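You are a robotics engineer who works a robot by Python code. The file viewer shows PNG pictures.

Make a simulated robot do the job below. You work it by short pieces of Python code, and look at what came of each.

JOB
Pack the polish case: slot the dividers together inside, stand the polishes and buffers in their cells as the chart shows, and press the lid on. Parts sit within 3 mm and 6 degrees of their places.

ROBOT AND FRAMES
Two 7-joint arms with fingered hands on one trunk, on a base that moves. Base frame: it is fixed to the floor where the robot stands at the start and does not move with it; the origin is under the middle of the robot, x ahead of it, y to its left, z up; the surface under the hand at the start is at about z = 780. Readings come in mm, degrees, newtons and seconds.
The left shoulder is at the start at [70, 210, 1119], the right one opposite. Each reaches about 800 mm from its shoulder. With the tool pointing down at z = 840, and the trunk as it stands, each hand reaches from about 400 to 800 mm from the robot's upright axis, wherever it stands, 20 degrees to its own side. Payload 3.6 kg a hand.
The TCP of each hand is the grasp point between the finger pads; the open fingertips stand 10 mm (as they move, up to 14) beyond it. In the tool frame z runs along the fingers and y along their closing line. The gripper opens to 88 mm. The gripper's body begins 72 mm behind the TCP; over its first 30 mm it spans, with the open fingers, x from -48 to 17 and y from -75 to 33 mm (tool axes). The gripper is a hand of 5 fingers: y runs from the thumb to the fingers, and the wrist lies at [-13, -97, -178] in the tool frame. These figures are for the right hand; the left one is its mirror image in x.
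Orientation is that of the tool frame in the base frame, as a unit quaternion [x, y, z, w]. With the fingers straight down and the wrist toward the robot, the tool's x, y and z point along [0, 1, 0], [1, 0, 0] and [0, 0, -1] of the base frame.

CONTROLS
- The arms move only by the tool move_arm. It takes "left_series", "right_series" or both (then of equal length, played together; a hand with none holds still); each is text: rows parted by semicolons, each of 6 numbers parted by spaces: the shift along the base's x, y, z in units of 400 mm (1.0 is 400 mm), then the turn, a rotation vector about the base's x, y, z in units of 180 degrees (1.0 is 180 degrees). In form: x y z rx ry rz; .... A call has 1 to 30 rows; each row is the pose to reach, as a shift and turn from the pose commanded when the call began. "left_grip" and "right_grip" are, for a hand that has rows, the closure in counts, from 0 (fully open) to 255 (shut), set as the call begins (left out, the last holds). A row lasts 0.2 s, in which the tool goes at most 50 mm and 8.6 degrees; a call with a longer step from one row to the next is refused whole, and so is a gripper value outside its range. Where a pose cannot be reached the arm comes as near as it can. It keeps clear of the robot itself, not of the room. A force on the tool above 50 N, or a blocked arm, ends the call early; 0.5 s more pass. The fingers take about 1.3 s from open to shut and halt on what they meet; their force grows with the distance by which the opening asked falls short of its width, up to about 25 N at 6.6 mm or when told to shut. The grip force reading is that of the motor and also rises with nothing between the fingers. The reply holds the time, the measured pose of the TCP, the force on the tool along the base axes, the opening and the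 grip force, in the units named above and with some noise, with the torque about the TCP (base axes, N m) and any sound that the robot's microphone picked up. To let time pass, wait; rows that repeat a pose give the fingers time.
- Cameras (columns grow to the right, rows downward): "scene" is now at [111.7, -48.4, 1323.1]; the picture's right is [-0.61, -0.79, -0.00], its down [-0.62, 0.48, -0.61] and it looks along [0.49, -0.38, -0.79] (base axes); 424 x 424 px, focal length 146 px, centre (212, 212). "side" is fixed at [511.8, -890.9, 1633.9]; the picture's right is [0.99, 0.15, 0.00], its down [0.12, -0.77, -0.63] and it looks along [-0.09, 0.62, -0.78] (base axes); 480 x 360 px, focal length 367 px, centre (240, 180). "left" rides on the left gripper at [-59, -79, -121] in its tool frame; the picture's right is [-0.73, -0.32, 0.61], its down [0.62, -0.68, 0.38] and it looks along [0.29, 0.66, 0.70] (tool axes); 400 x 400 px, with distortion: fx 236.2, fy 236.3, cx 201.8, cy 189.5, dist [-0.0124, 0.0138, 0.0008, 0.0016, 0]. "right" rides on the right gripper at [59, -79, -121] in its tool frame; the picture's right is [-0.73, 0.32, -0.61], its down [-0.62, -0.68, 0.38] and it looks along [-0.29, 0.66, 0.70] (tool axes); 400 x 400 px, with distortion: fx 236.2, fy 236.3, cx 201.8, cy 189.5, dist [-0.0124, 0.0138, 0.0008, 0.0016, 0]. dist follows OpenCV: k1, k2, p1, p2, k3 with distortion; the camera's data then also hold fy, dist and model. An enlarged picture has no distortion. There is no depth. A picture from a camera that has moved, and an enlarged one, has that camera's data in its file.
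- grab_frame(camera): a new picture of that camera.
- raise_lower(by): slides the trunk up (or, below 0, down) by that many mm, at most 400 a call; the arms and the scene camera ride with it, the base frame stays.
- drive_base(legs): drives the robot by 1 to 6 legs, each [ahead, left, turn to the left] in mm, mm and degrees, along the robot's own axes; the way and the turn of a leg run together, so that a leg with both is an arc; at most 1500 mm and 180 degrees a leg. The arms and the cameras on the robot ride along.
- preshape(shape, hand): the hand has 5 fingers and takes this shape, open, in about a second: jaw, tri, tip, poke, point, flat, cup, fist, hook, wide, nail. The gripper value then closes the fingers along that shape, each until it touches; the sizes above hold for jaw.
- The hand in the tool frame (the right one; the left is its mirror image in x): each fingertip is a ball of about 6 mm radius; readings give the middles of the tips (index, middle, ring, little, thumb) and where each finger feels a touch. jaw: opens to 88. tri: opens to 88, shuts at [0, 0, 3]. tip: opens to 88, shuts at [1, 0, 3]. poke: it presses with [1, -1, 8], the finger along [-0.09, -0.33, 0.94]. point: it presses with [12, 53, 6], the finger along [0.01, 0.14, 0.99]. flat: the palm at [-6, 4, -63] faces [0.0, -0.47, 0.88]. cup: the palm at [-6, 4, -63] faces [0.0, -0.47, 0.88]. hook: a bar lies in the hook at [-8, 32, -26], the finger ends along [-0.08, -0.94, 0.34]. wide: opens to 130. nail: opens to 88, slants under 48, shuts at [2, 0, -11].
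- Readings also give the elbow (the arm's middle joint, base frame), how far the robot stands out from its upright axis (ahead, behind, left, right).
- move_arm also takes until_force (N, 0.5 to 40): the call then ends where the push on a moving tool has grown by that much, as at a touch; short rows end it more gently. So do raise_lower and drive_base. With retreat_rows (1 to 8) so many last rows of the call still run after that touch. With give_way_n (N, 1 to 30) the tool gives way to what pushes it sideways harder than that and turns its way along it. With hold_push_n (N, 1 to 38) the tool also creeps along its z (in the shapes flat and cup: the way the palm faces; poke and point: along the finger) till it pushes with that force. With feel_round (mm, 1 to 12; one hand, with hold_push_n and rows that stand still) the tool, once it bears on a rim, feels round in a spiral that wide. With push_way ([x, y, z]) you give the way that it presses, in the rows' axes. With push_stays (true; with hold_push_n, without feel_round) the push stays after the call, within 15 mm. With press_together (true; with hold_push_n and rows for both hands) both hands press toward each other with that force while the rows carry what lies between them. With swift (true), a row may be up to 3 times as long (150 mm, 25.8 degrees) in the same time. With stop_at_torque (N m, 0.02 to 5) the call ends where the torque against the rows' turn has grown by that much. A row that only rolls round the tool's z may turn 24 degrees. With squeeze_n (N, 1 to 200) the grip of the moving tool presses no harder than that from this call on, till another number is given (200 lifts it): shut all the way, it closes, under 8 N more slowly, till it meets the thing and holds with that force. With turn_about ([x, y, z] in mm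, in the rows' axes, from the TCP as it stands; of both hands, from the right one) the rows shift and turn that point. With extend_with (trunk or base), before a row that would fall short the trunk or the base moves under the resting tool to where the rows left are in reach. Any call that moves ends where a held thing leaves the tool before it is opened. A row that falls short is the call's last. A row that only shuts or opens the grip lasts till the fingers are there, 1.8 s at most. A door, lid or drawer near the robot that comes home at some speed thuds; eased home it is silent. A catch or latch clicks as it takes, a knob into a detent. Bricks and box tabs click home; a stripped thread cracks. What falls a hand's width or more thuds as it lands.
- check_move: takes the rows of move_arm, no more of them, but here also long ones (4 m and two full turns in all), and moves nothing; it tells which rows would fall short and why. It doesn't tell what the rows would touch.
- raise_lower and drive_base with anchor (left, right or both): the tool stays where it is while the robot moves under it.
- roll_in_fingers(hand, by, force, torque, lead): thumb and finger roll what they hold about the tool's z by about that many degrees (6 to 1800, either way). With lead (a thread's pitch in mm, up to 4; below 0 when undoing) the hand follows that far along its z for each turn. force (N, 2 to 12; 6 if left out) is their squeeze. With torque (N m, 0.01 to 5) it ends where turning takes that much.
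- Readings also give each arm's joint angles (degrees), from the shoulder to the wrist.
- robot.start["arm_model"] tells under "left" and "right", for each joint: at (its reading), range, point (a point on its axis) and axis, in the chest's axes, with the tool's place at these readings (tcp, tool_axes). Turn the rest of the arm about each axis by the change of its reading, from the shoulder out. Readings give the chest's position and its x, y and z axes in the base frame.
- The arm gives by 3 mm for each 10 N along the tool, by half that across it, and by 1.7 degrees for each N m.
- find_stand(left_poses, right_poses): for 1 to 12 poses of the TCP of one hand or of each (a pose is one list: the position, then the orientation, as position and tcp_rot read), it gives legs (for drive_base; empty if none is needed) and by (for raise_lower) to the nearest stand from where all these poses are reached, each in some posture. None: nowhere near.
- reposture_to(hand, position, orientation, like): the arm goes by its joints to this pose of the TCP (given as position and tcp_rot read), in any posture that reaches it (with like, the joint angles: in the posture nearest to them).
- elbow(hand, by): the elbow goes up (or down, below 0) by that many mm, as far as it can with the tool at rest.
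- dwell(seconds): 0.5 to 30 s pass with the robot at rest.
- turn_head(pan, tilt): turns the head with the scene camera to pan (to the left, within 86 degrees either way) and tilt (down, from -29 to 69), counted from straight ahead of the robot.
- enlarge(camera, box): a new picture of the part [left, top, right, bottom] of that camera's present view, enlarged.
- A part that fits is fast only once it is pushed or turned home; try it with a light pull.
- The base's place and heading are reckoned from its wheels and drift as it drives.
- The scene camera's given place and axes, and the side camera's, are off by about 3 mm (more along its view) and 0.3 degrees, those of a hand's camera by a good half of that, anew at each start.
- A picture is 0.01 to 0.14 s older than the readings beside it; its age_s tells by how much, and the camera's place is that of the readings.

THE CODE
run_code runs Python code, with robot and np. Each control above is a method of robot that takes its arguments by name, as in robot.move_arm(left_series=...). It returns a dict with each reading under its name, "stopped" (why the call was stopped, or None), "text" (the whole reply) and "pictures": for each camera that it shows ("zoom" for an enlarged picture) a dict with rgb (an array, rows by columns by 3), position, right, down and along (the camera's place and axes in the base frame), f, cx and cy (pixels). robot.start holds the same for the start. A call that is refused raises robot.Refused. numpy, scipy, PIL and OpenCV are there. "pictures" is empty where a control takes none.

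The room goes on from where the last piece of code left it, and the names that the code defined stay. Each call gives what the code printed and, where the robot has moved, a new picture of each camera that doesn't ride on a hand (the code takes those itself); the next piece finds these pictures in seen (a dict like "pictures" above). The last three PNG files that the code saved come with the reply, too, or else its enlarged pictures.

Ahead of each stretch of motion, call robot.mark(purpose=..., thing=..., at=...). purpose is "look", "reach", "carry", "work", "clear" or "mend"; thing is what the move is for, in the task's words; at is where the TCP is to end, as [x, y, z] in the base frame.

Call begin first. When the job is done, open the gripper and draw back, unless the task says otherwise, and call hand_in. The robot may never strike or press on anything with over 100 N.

Request:
begin()

```text
The code runs in /workdir/runs/start0.
clock: 0.0
left_position: [566.6, -54.2, 1120.4]
left_tcp_rot: [0.706, 0.708, -0.001, -0.001]
left_ft_force: [0.3, -1.0, -1.0]
left_torque: [0.01, 0.01, 0.0]
left_gripper_width: 87.7
left_grasp_force: 0.0
left_shape: jaw
left_fingertips: [[-5.1, 48.9, 1.4], [8.8, 50.0, 2.7], [22.4, 49.7, 0.0], [35.7, 47.6, -16.3], [-0.6, -50.0, 0.9]]
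left_joint angles: [119.1, 7.6, -96.6, 77.6, 83.9, -80.8, 71.0]
left_elbow: [342.4, 220.3, 1265.1]
right_position: [312.6, -398.1, 1019.7]
right_tcp_rot: [0.707, 0.707, 0.0, -0.002]
right_ft_force: [0.4, -0.4, 0.3]
right_torque: [0.0, -0.02, 0.0]
right_gripper_width: 87.8
right_grasp_force: 0.0
right_shape: jaw
right_fingertips: [[4.6, 49.7, 1.4], [-9.1, 49.8, 3.2], [-23.0, 49.4, -0.2], [-35.5, 47.3, -16.4], [-0.1, -49.5, 1.1]]
right_joint angles: [-64.5, 62.4, 92.4, 140.6, 87.3, -80.9, 23.3]
right_elbow: [-35.3, -492.8, 1072.2]
trunk travel left (down, up): [-655.0, 285.0]
robot x, y, heading: [-1.9, -3.7, 0.1]
stands out: [630.0, 267.0, 284.0, 559.0]
chest position: [2.1, -1.9, 1118.4]
chest axes: [[1.0, 0.0, -0.0019], [0.0, 1.0, 0.0016], [0.0019, -0.0016, 1.0]]
head pan, tilt: [-37.9, 51.9]
at 0 s; pictures: scene, side
```

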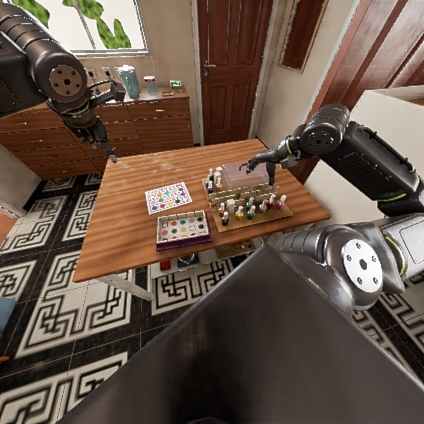

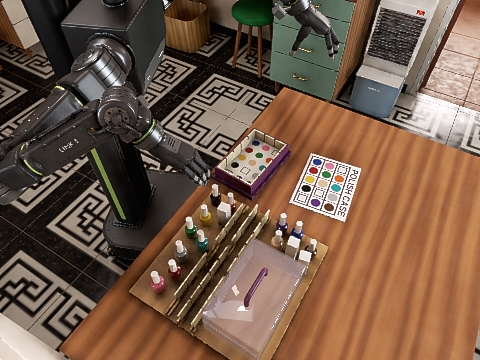

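```python
from PIL import Image
import cv2, os
print(os.getcwd())
print(robot.start.keys())
for k,v in robot.start.items():
    if k not in('pictures','text'): print(k,v)
for c,p in robot.start['pictures'].items():
    print(c,{k:v for k,v in p.items() if k!='rgb'})
def zoom(cam,box,name):
    r=robot.enlarge(camera=cam,box=box)
    p=r['pictures']['zoom']
    Image.fromarray(p['rgb']).save(name+'.png')
    print(name,p['rgb'].shape,{k:v for k,v in p.items() if k!='rgb'})
    return p
Z={}
Z['case_s']=zoom('side',[205,120,305,210],'case_s')
Z['chart_s']=zoom('side',[280,140,370,230],'chart_s')
Z['tray_s']=zoom('side',[125,175,335,360],'tray_s')
```

```text
/workdir/runs/start0
dict_keys(['stopped', 'text', 'clock', 'left_position', 'left_tcp_rot', 'left_ft_force', 'left_torque', 'left_gripper_width', 'left_grasp_force', 'left_shape', 'left_fingertips', 'left_joint angles', 'left_elbow', 'right_position', 'right_tcp_rot', 'right_ft_force', 'right_torque', 'right_gripper_width', 'right_grasp_force', 'right_shape', 'right_fingertips', 'right_joint angles', 'right_elbow', 'trunk travel left (down, up)', 'robot x, y, heading', 'stands out', 'chest position', 'chest axes', 'head pan, tilt', 'pictures', 'arm_model'])
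stopped None
clock 0.0
left_position [566.6, -54.2, 1120.4]
left_tcp_rot [0.706, 0.708, -0.001, -0.001]
left_ft_force [0.3, -1.0, -1.0]
left_torque [0.01, 0.01, 0.0]
left_gripper_width 87.7
left_grasp_force 0.0
left_shape jaw
left_fingertips [[-5.1, 48.9, 1.4], [8.8, 50.0, 2.7], [22.4, 49.7, 0.0], [35.7, 47.6, -16.3], [-0.6, -50.0, 0.9]]
left_joint angles [119.1, 7.6, -96.6, 77.6, 83.9, -80.8, 71.0]
left_elbow [342.4, 220.3, 1265.1]
right_position [312.6, -398.1, 1019.7]
right_tcp_rot [0.707, 0.707, 0.0, -0.002]
right_ft_force [0.4, -0.4, 0.3]
right_torque [0.0, -0.02, 0.0]
right_gripper_width 87.8
right_grasp_force 0.0
right_shape jaw
right_fingertips [[4.6, 49.7, 1.4], [-9.1, 49.8, 3.2], [-23.0, 49.4, -0.2], [-35.5, 47.3, -16.4], [-0.1, -49.5, 1.1]]
right_joint angles [-64.5, 62.4, 92.4, 140.6, 87.3, -80.9, 23.3]
right_elbow [-35.3, -492.8, 1072.2]
trunk travel left (down, up) [-655.0, 285.0]
robot x, y, heading [-1.9, -3.7, 0.1]
stands out [630.0, 267.0, 284.0, 559.0]
chest position [2.1, -1.9, 1118.4]
chest axes [[1.0, 0.0, -0.0019], [0.0, 1.0, 0.0016], [0.0019, -0.0016, 1.0]]
head pan, tilt [-37.9, 51.9]
arm_model {'left': {'at': [119.06, 7.55, -96.62, 77.6, 83.86, -80.83, 71.03], 'range': [[-66.0, 170.0], [-23.0, 147.0], [-147.0, 147.0], [2.0, 144.0], [-164.0, 164.0], [-81.0, 81.0], [-172.0, 172.0]], 'point': [[67.9, 144.2, 0.0], [67.9, 212.1, -0.1], [147.6, 224.3, 44.4], [338.4, 224.0, 147.1], [394.8, 147.0, 167.4], [464.5, -37.9, 181.1], [497.7, -38.0, 137.3]], 'axis': [[0.0, -1.0, 0.0016], [-0.4874, 0.0014, 0.8732], [-0.8656, -0.1323, -0.483], [0.4709, 0.1128, -0.8749], [-0.3521, 0.9334, -0.0691], [-0.7538, -0.3265, -0.5702], [-0.6038, 0.0021, 0.7971]], 'slides': [False, False, False, False, False, False, False], 'tcp': [561.8, -51.0, 3.6], 'tool_axes': [[0.0, 1.0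, -0.0026], [1.0, 0.0, 0.0025], [0.0025, -0.0026, -1.0]]}, 'right': {'at': [-64.48, 62.37, 92.39, 140.58, 87.31, -80.91, 23.26], 'range': [[-66.0, 170.0], [-23.0, 147.0], [-147.0, 147.0], [2.0, 144.0], [-164.0, 164.0], [-81.0, 81.0], [-172.0, 172.0]], 'point': [[67.9, -140.5, 0.5], [67.9, -208.5, 0.6], [29.4, -290.0, -17.7], [-37.6, -493.8, -48.2], [48.4, -484.2, -3.2], [210.5, -406.8, 80.3], [243.7, -406.9, 36.4]], 'axis': [[0.0, -1.0, 0.0016], [-0.4325, 0.0015, 0.9016], [-0.4182, -0.8863, -0.1991], [-0.4654, 0.0208, 0.8849], [0.8184, 0.3908, 0.4212], [0.3149, -0.9182, 0.2402], [0.6039, -0.0014, -0.797]], 'slides': [False, False, False, False, False, False, False], 'tcp': [307.9, -394.5, -97.3], 'tool_axes': [[-0.0002, 1.0, -0.0019], [1.0, 0.0002, 0.0026], [0.0026, -0.0019, -1.0]]}}
scene {'position': array([ 111.7,  -48.4, 1323.1]), 'right': array([-6.141e-01, -7.892e-01, -2.000e-04]), 'down': array([-0.6225,  0.4845, -0.6146]), 'along': array([ 0.4852, -0.3774, -0.7888]), 'f': 145.7, 'cx': 212.0, 'cy': 212.0, 'age_s': 0.111}
right {'position': array([ 232.9, -340.2, 1140.3]), 'right': array([ 0.3246, -0.7261,  0.6062]), 'down': array([-0.6802, -0.6246, -0.3838]), 'along': array([ 0.6572, -0.2877, -0.6966]), 'f': 236.2, 'cx': 201.8, 'cy': 189.5, 'fy': 236.3, 'dist': array([-0.0124,  0.0138,  0.0008,  0.0016,  0.    ]), 'model': 'radial', 'age_s': 0.102}
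left {'position': array([ 487.3, -113.9, 1241. ]), 'right': array([-0.3237, -0.7257, -0.6071]), 'down': array([-0.6816,  0.6239, -0.3823]), 'along': array([ 0.6563,  0.2901, -0.6966]), 'f': 236.2, 'cx': 201.8, 'cy': 189.5, 'fy': 236.3, 'dist': array([-0.0124,  0.0138,  0.0008,  0.0016,  0.    ]), 'model': 'radial', 'age_s': 0.107}
side {'position': array([ 511.8, -890.9, 1633.9]), 'right': array([0.9889, 0.1484, 0.    ]), 'down': array([ 0.1153, -0.7684, -0.6295]), 'along': array([-0.0934,  0.6225, -0.777 ]), 'f': 366.7, 'cx': 240.0, 'cy': 180.0, 'age_s': 0.118}
case_s (360, 480, 3) {'position': array([ 511.8, -890.9, 1633.9]), 'right': array([0.9889, 0.1484, 0.    ]), 'down': array([ 0.1153, -0.7684, -0.6295]), 'along': array([-0.0934,  0.6225, -0.777 ]), 'f': 1466.8, 'cx': 180.0, 'cy': 240.0, 'age_s': 0.118}
chart_s (360, 480, 3) {'position': array([ 511.8, -890.9, 1633.9]), 'right': array([0.9889, 0.1484, 0.    ]), 'down': array([ 0.1153, -0.7684, -0.6295]), 'along': array([-0.0934,  0.6225, -0.777 ]), 'f': 1466.8, 'cx': -100.0, 'cy': 160.0, 'age_s': 0.118}
tray_s (360, 480, 3) {'position': array([ 511.8, -890.9, 1633.9]), 'right': array([0.9889, 0.1484, 0.    ]), 'down': array([ 0.1153, -0.7684, -0.6295]), 'along': array([-0.0934,  0.6225, -0.777 ]), 'f': 713.6, 'cx': 259.5, 'cy': 9.7, 'age_s': 0.118}
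at 0 s; pictures: case_s.png, chart_s.png, tray_s.png
```

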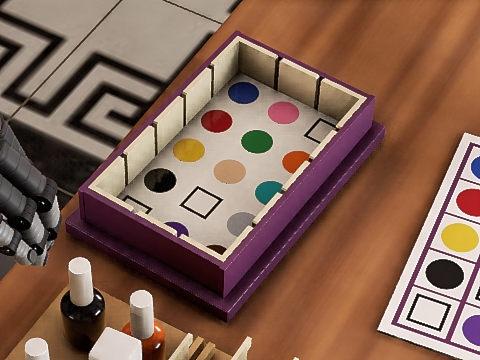

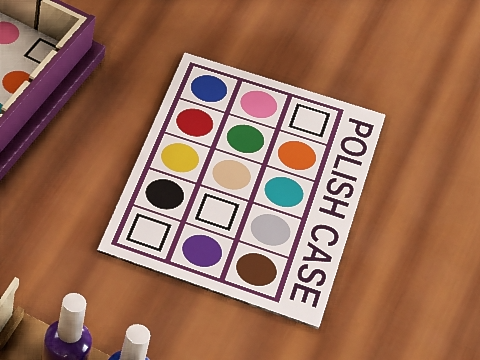

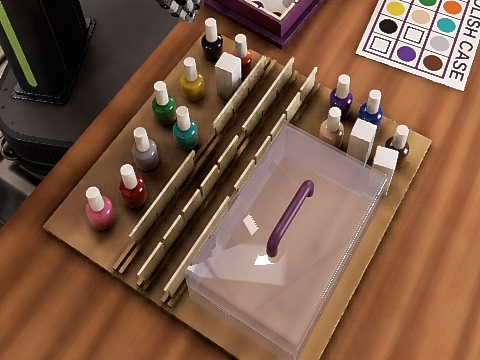

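```python
Z['div1']=zoom('side',[205,195,285,255],'div1')
Z['div2']=zoom('side',[160,245,240,335],'div2')
Z['scene1']=zoom('scene',[140,155,300,260],'scene1')
```

```text
div1 (360, 480, 3) {'position': array([ 511.8, -890.9, 1633.9]), 'right': array([0.9889, 0.1484, 0.    ]), 'down': array([ 0.1153, -0.7684, -0.6295]), 'along': array([-0.0934,  0.6225, -0.777 ]), 'f': 2200.3, 'cx': 210.0, 'cy': -90.0, 'age_s': 0.118}
div2 (360, 480, 3) {'position': array([ 511.8, -890.9, 1633.9]), 'right': array([0.9889, 0.1484, 0.    ]), 'down': array([ 0.1153, -0.7684, -0.6295]), 'along': array([-0.0934,  0.6225, -0.777 ]), 'f': 1466.8, 'cx': 400.0, 'cy': -260.0, 'age_s': 0.118}
scene1 (424, 424, 3) {'position': array([ 111.7,  -48.4, 1323.1]), 'right': array([-6.141e-01, -7.892e-01, -2.000e-04]), 'down': array([-0.6225,  0.4845, -0.6146]), 'along': array([ 0.4852, -0.3774, -0.7888]), 'f': 386.1, 'cx': 190.8, 'cy': 223.9, 'age_s': 0.111}
at 0 s; pictures: div1.png, div2.png, scene1.png
```

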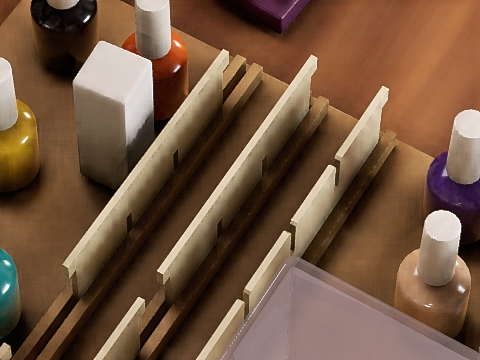

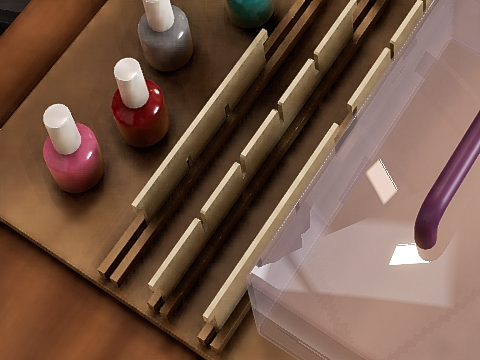

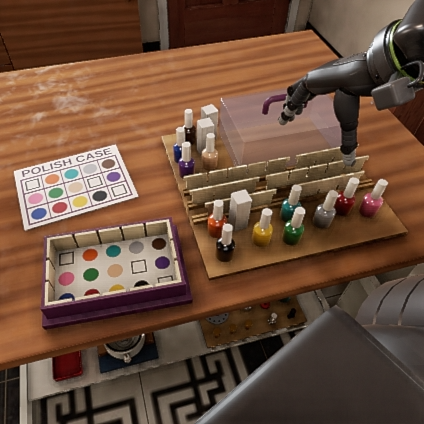

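```python
def grab(cam,name):
    r=robot.grab_frame(camera=cam)
    p=r['pictures'][cam]
    im=Image.fromarray(p['rgb']); im=im.resize((im.width*2,im.height*2),Image.LANCZOS); im.save(name+'.png')
    return p
Z['r0']=grab('right','r0')
Z['l0']=grab('left','l0')
Z['scene2']=zoom('scene',[200,160,290,230],'scene2')
```

```text
scene2 (424, 424, 3) {'position': array([ 111.7,  -48.4, 1323.1]), 'right': array([-6.141e-01, -7.892e-01, -2.000e-04]), 'down': array([-0.6225,  0.4845, -0.6146]), 'along': array([ 0.4852, -0.3774, -0.7888]), 'f': 686.5, 'cx': 56.5, 'cy': 292.1, 'age_s': 0.111}
at 0 s; pictures: r0.png, l0.png, scene2.png
```

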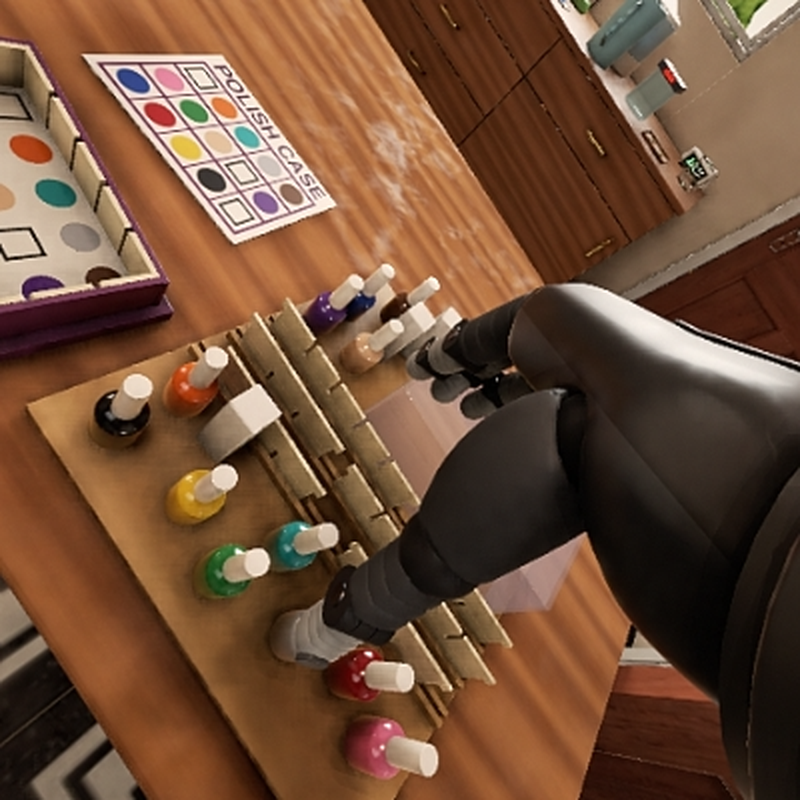

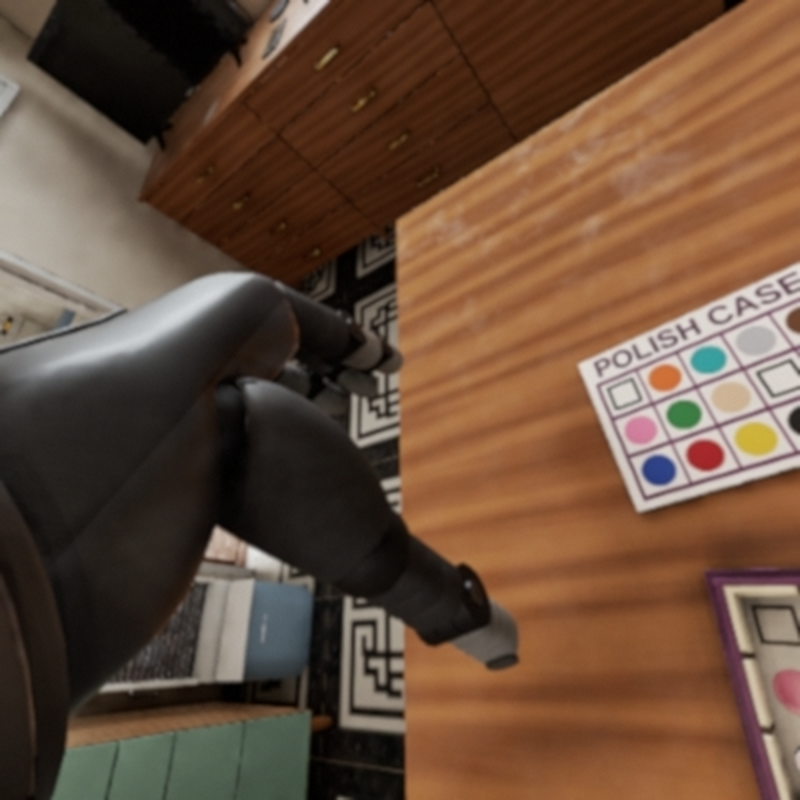

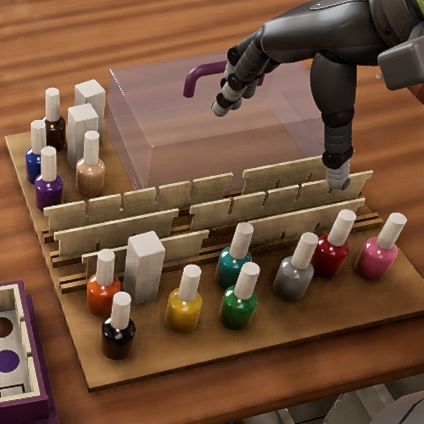

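```python
from scipy.spatial.transform import Rotation as Rot
from scipy.optimize import least_squares
from PIL import ImageDraw
np.set_printoptions(precision=2,suppress=True,linewidth=150)
def axes(p):
    R=np.array([p['right'],p['down'],p['along']],float)
    U,S,Vt=np.linalg.svd(R); return U@Vt
def proj(p,X):
    X=np.atleast_2d(np.array(X,float)); c=(X-np.array(p['position']))@axes(p).T
    x=c[:,0]/c[:,2]; y=c[:,1]/c[:,2]
    if p.get('dist') is not None and 'dist' in p:
        k1,k2,p1,p2,k3=p['dist']; r2=x*x+y*y; d=1+k1*r2+k2*r2*r2+k3*r2**3
        x,y=x*d+2*p1*x*y+p2*(r2+2*x*x), y*d+p1*(r2+2*y*y)+2*p2*x*y
    return np.stack([p['f']*x+p['cx'],p.get('fy',p['f'])*y+p['cy']],1)
def ray(p,u,v):
    x=(u-p['cx'])/p['f']; y=(v-p['cy'])/p.get('fy',p['f'])
    if 'dist' in p and p['dist'] is not None:
        x,y=cv2.undistortPoints(np.array([[[x,y]]],float),np.eye(3),np.array(p['dist'],float))[0,0]
    d=axes(p).T@np.array([x,y,1.]); return np.array(p['position'],float),d/np.linalg.norm(d)
def onz(p,u,v,z):
    o,d=ray(p,u,v); return o+d*(z-o[2])/d[2]
def tri(*obs):
    A=np.zeros((3,3));b=np.zeros(3);L=[]
    for p,u,v in obs:
        o,d=ray(p,u,v); M=np.eye(3)-np.outer(d,d); A+=M;b+=M@o;L.append((o,M))
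    X=np.linalg.solve(A,b); return X,[round(float(np.linalg.norm(M@(X-o))),2) for o,M in L]
def zq(cam,box):
    return robot.enlarge(camera=cam,box=[float(b) for b in box])['pictures']['zoom']
def save(p,name,s=2,grid=False):
    im=Image.fromarray(p['rgb'] if isinstance(p,dict) else p)
    if s!=1: im=im.resize((int(im.width*s),int(im.height*s)),Image.BICUBIC)
    im.save(name+'.png')
def mosaic(cam,box,k=6):
    # sharp mosaic of a box at k times
    W,H=(480,360) if cam=='side' else ((424,424) if cam=='scene' else (400,400))
    tw,th=W/k,H/k
    nx=int(np.ceil((box[2]-box[0])/tw-1e-6)); ny=int(np.ceil((box[3]-box[1])/th-1e-6))
    tiles=[]
    for j in range(ny):
        for i in range(nx):
            x0=min(box[0]+i*tw,W-tw); y0=min(box[1]+j*th,H-th)
            tiles.append(zq(cam,[x0,y0,x0+tw,y0+th]))
    f=tiles[0]['f']; cx=tiles[0]['cx']; cy=tiles[0]['cy']
    ow=int((box[2]-box[0])*k); oh=int((box[3]-box[1])*k)
    out=np.zeros((oh,ow,3),np.uint8)
    for t in tiles:
        s=f/t['f']; M=np.array([[s,0,cx-s*t['cx']],[0,s,cy-s*t['cy']]])
        w=cv2.warpAffine(t['rgb'],M,(ow,oh),flags=cv2.INTER_CUBIC,borderMode=cv2.BORDER_REPLICATE)
        m=cv2.warpAffine(np.ones(t['rgb'].shape[:2],np.uint8),M,(ow,oh),flags=cv2.INTER_NEAREST)
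        out[m>0]=w[m>0]
    q={k_:v for k_,v in tiles[0].items()}; q['rgb']=out
    return q
t=zq('scene',[150,200,220.667,270.667]); print({k:v for k,v in t.items() if k!='rgb'})
t=zq('right',[0,10,66.667,76.667]); print({k:v for k,v in t.items() if k!='rgb'})
Z['caseS']=mosaic('side',[210,122,300,205]); save(Z['caseS'],'caseS',2)
Z['caseC']=mosaic('scene',[148,198,218.6,260]); save(Z['caseC'],'caseC',2)
Z['caseR']=mosaic('right',[0,10,133,200]); save(Z['caseR'],'caseR',1)
```

```text
{'position': array([ 111.7,  -48.4, 1323.1]), 'right': array([-0.61, -0.79, -0.  ]), 'down': array([-0.62,  0.48, -0.61]), 'along': array([ 0.49, -0.38, -0.79]), 'f': 873.9, 'cx': 371.8, 'cy': 72.0, 'age_s': 0.111}
{'position': array([ 232.9, -340.2, 1140.3]), 'right': array([ 0.32, -0.73,  0.61]), 'down': array([-0.68, -0.62, -0.38]), 'along': array([ 0.66, -0.29, -0.7 ]), 'f': 1412.8, 'cx': 1212.2, 'cy': 1077.3, 'age_s': 0.102}
at 0 s; pictures: caseS.png, caseC.png, caseR.png
```

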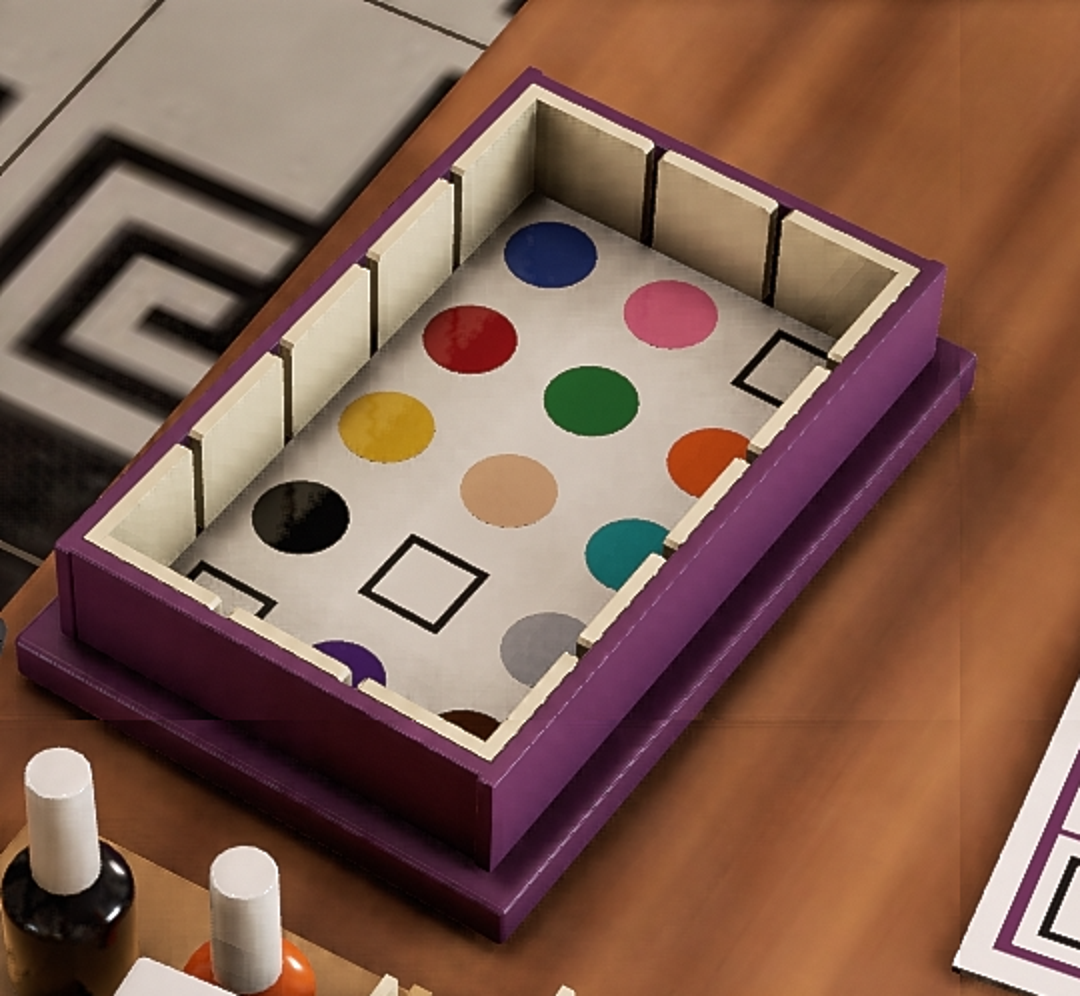

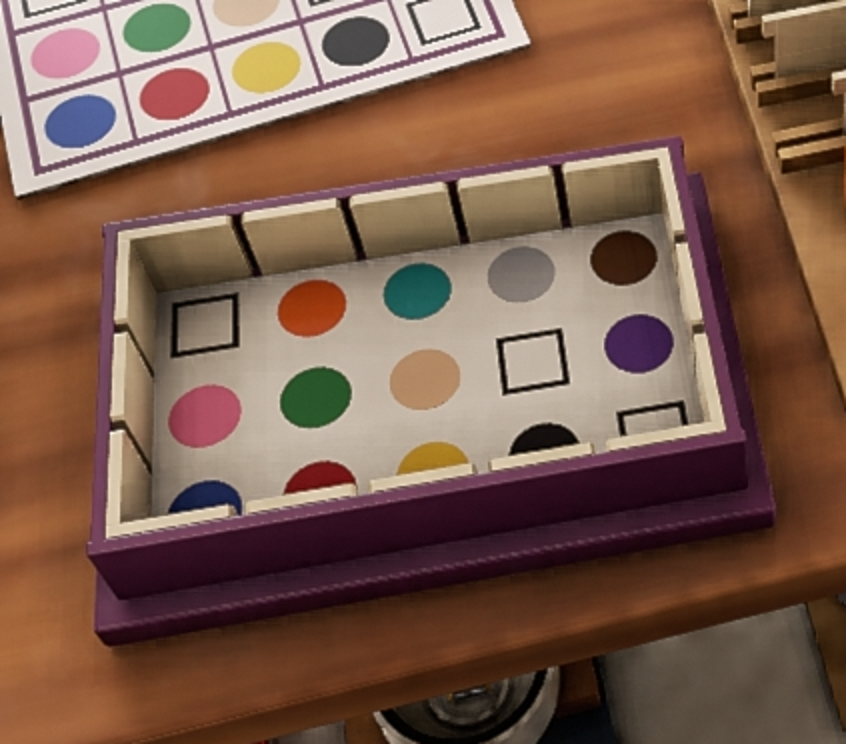

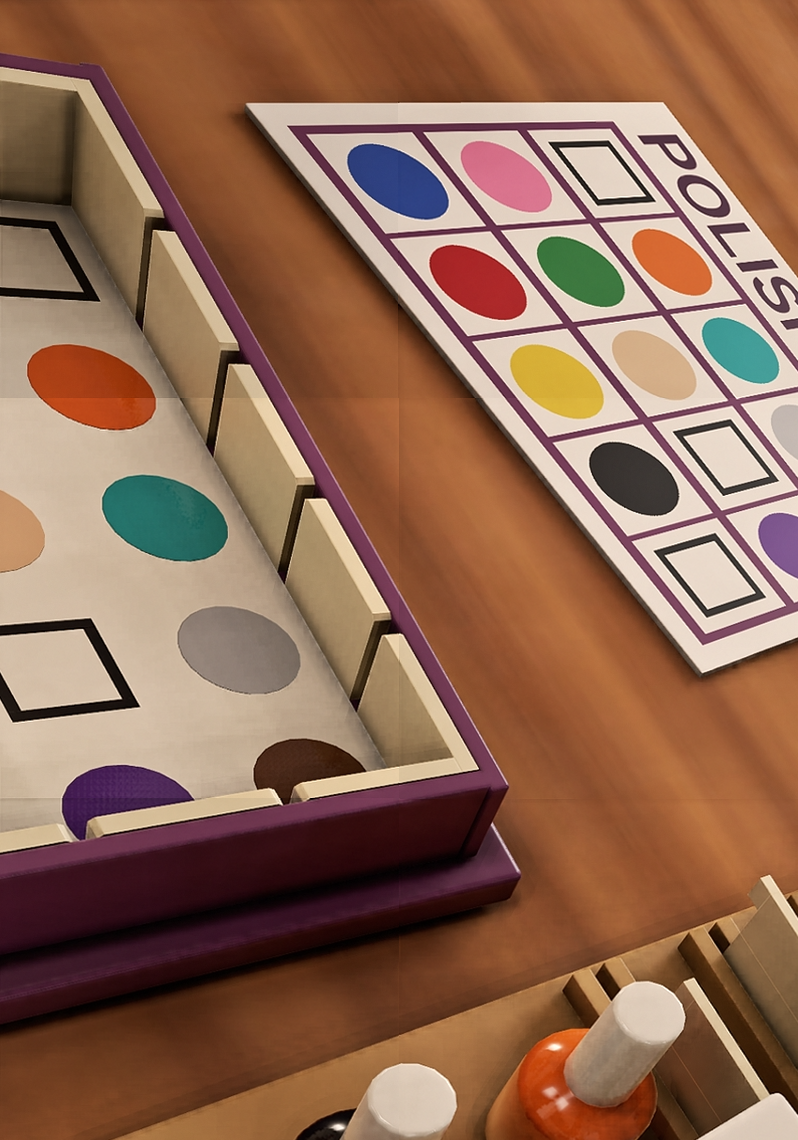

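```python
S,C,R_=Z['caseS'],Z['caseC'],Z['caseR']
def o(p,u,v,s=2): return (p,u/s,v/s)
print('A',tri(o(S,532,67),o(C,88,553)))
print('B',tri(o(S,945,264),o(C,103,225),o(R_,101,66,1)))
print('C',tri(o(S,494,785),o(C,682,139),o(R_,508,789,1)))
print('D',tri(o(S,56,546),o(C,745,441)))
print('pink',tri(o(S,671,314),o(C,205,415)))
print('green',tri(o(S,591,401),o(C,316,397)))
print('nude',tri(o(S,509,490),o(C,425,379)))
print('sq',tri(o(S,424,583),o(C,533,361)))
print('orange',tri(o(C,312,307),o(R_,91,387,1)))
print('teal',tri(o(C,418,291),o(R_,165,518,1)))
print('grey',tri(o(C,521,274),o(R_,239,650,1)))
print('base C',tri(o(S,503,913),o(C,703,174),o(R_,521,874,1)))
print('base D',tri(o(S,17,640),o(C,773,510)))
Z['trayS1']=mosaic('side',[195,180,325,280]); save(Z['trayS1'],'trayS1',1.5)
Z['trayS2']=mosaic('side',[140,210,270,345]); save(Z['trayS2'],'trayS2',1.5)
Z['trayC']=mosaic('scene',[198,160,298,235]); save(Z['trayC'],'trayC',2)
```

```text
A (array([427.17, -28.09, 829.15]), [1.77, 1.77])
B (array([541.  , -85.64, 828.6 ]), [2.16, 1.79, 1.13])
C (array([ 448.35, -269.62,  827.67]), [2.7, 1.85, 2.06])
D (array([ 334.22, -210.92,  828.28]), [1.18, 1.18])
pink (array([471.72, -80.62, 795.74]), [1.67, 1.67])
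green (array([ 454.51, -114.42,  795.57]), [1.55, 1.55])
nude (array([ 437.43, -148.09,  795.6 ]), [1.5, 1.5])
sq (array([ 420.35, -181.99,  795.56]), [1.45, 1.45])
orange (array([ 488.62, -132.55,  793.76]), [0.36, 0.36])
teal (array([ 471.72, -166.55,  793.2 ]), [0.57, 0.57])
grey (array([ 455.22, -200.44,  792.5 ]), [0.4, 0.4])
base C (array([ 452.66, -280.59,  793.91]), [2.44, 2.18, 1.56])
base D (array([ 323.09, -213.76,  794.13]), [1.13, 1.13])
at 0 s; pictures: trayS1.png, trayS2.png, trayC.png
```

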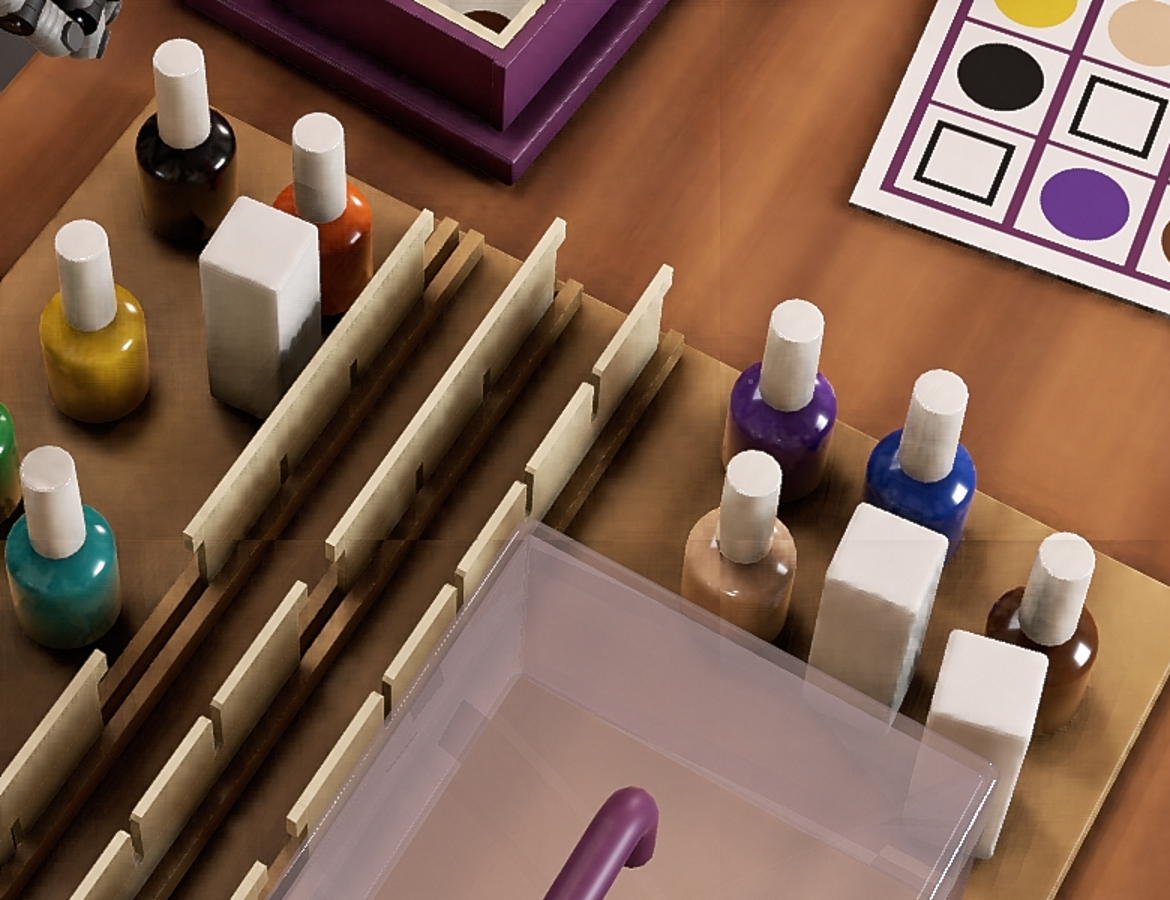

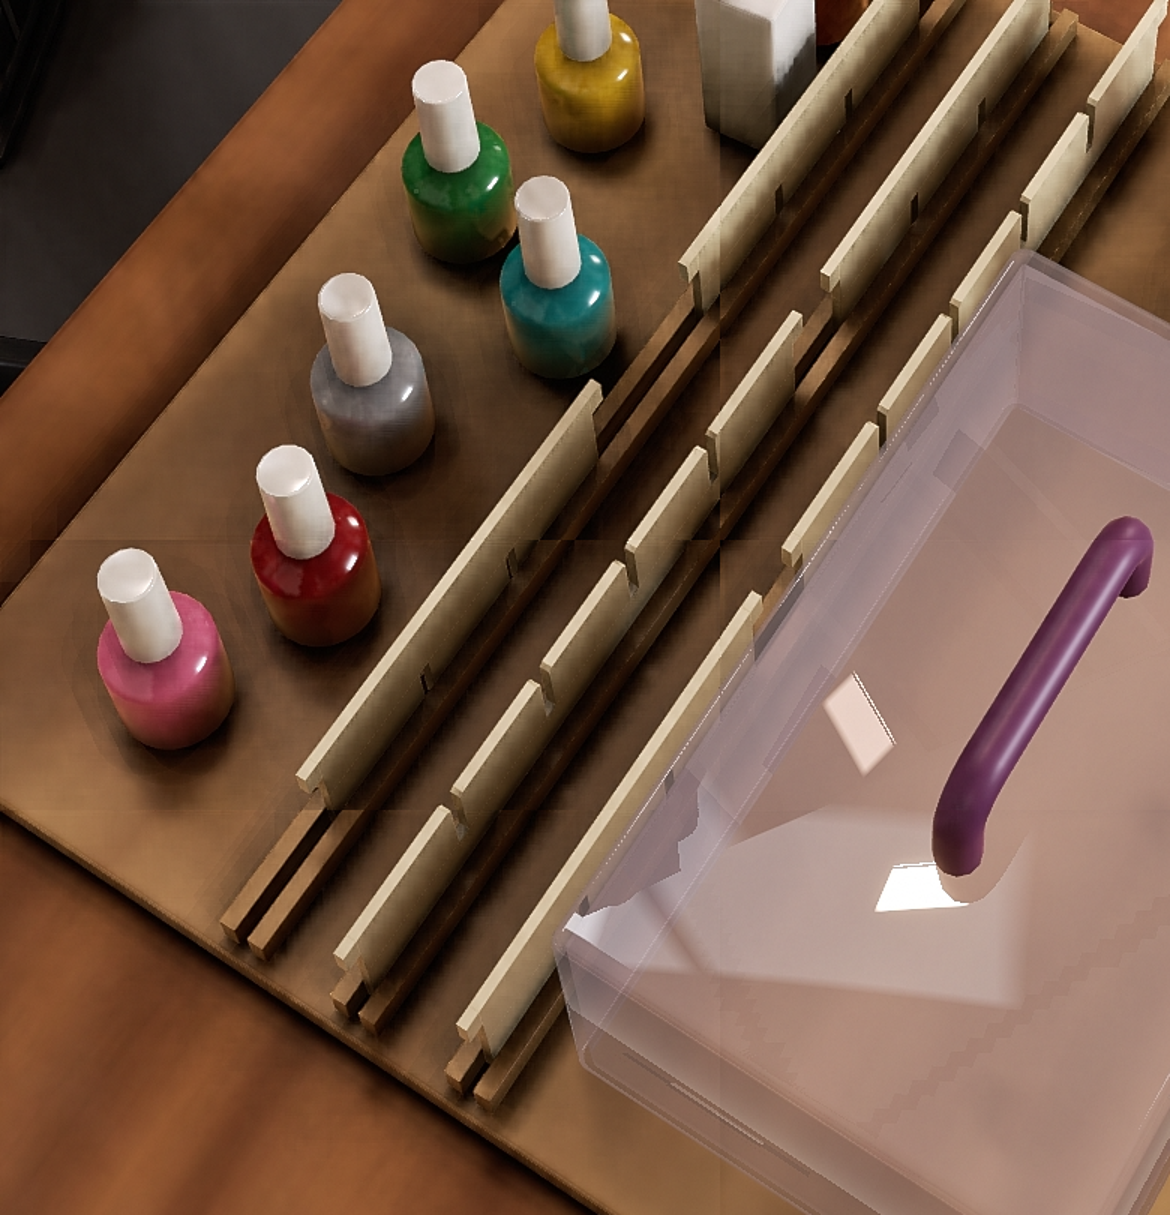

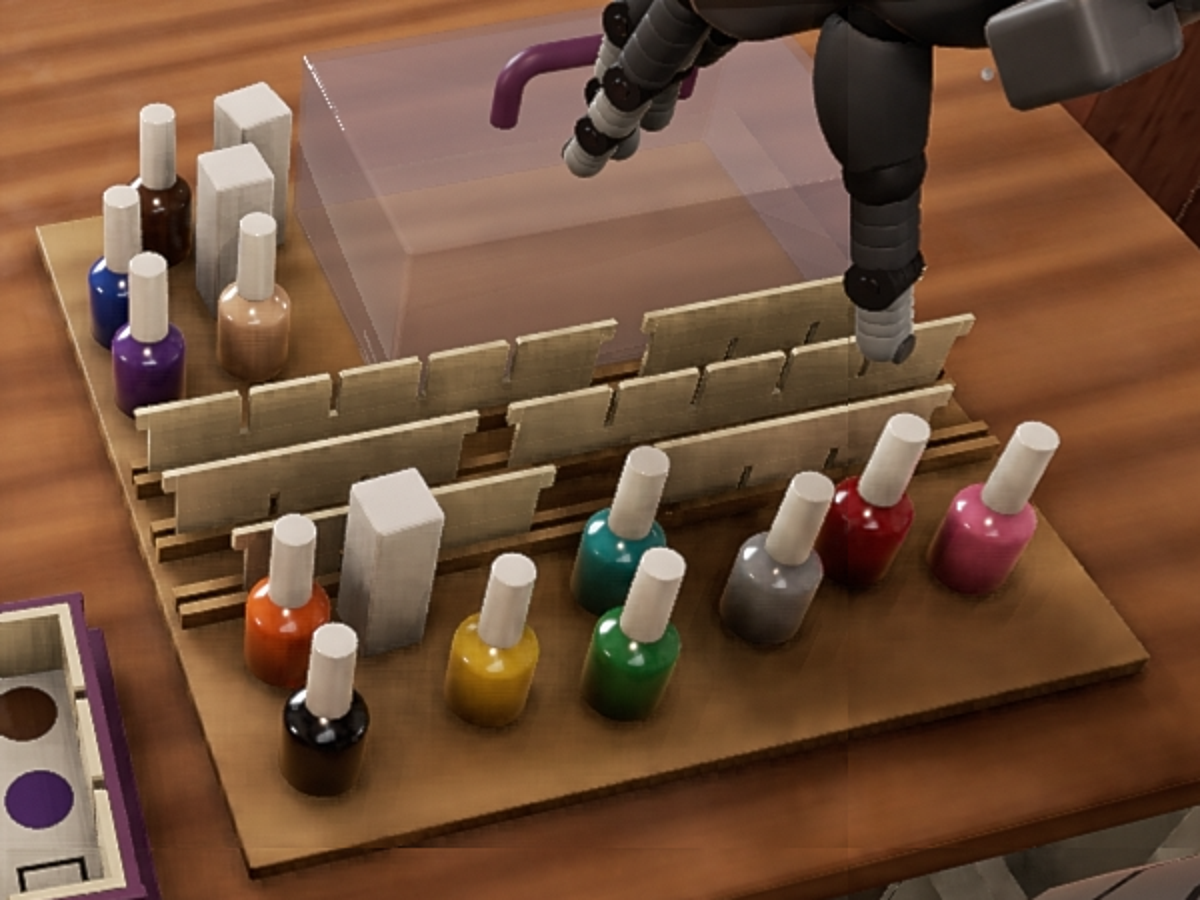

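```python
Z['trayR1']=mosaic('right',[40,120,240,260],k=6); save(Z['trayR1'],'trayR1',1)
Z['trayR2']=mosaic('right',[70,220,270,400],k=6); save(Z['trayR2'],'trayR2',1)
Z['L1']=mosaic('left',[270,120,400,400],k=4); save(Z['L1'],'L1',1)
```

```text
at 0 s; pictures: trayR1.png, trayR2.png, L1.png
```

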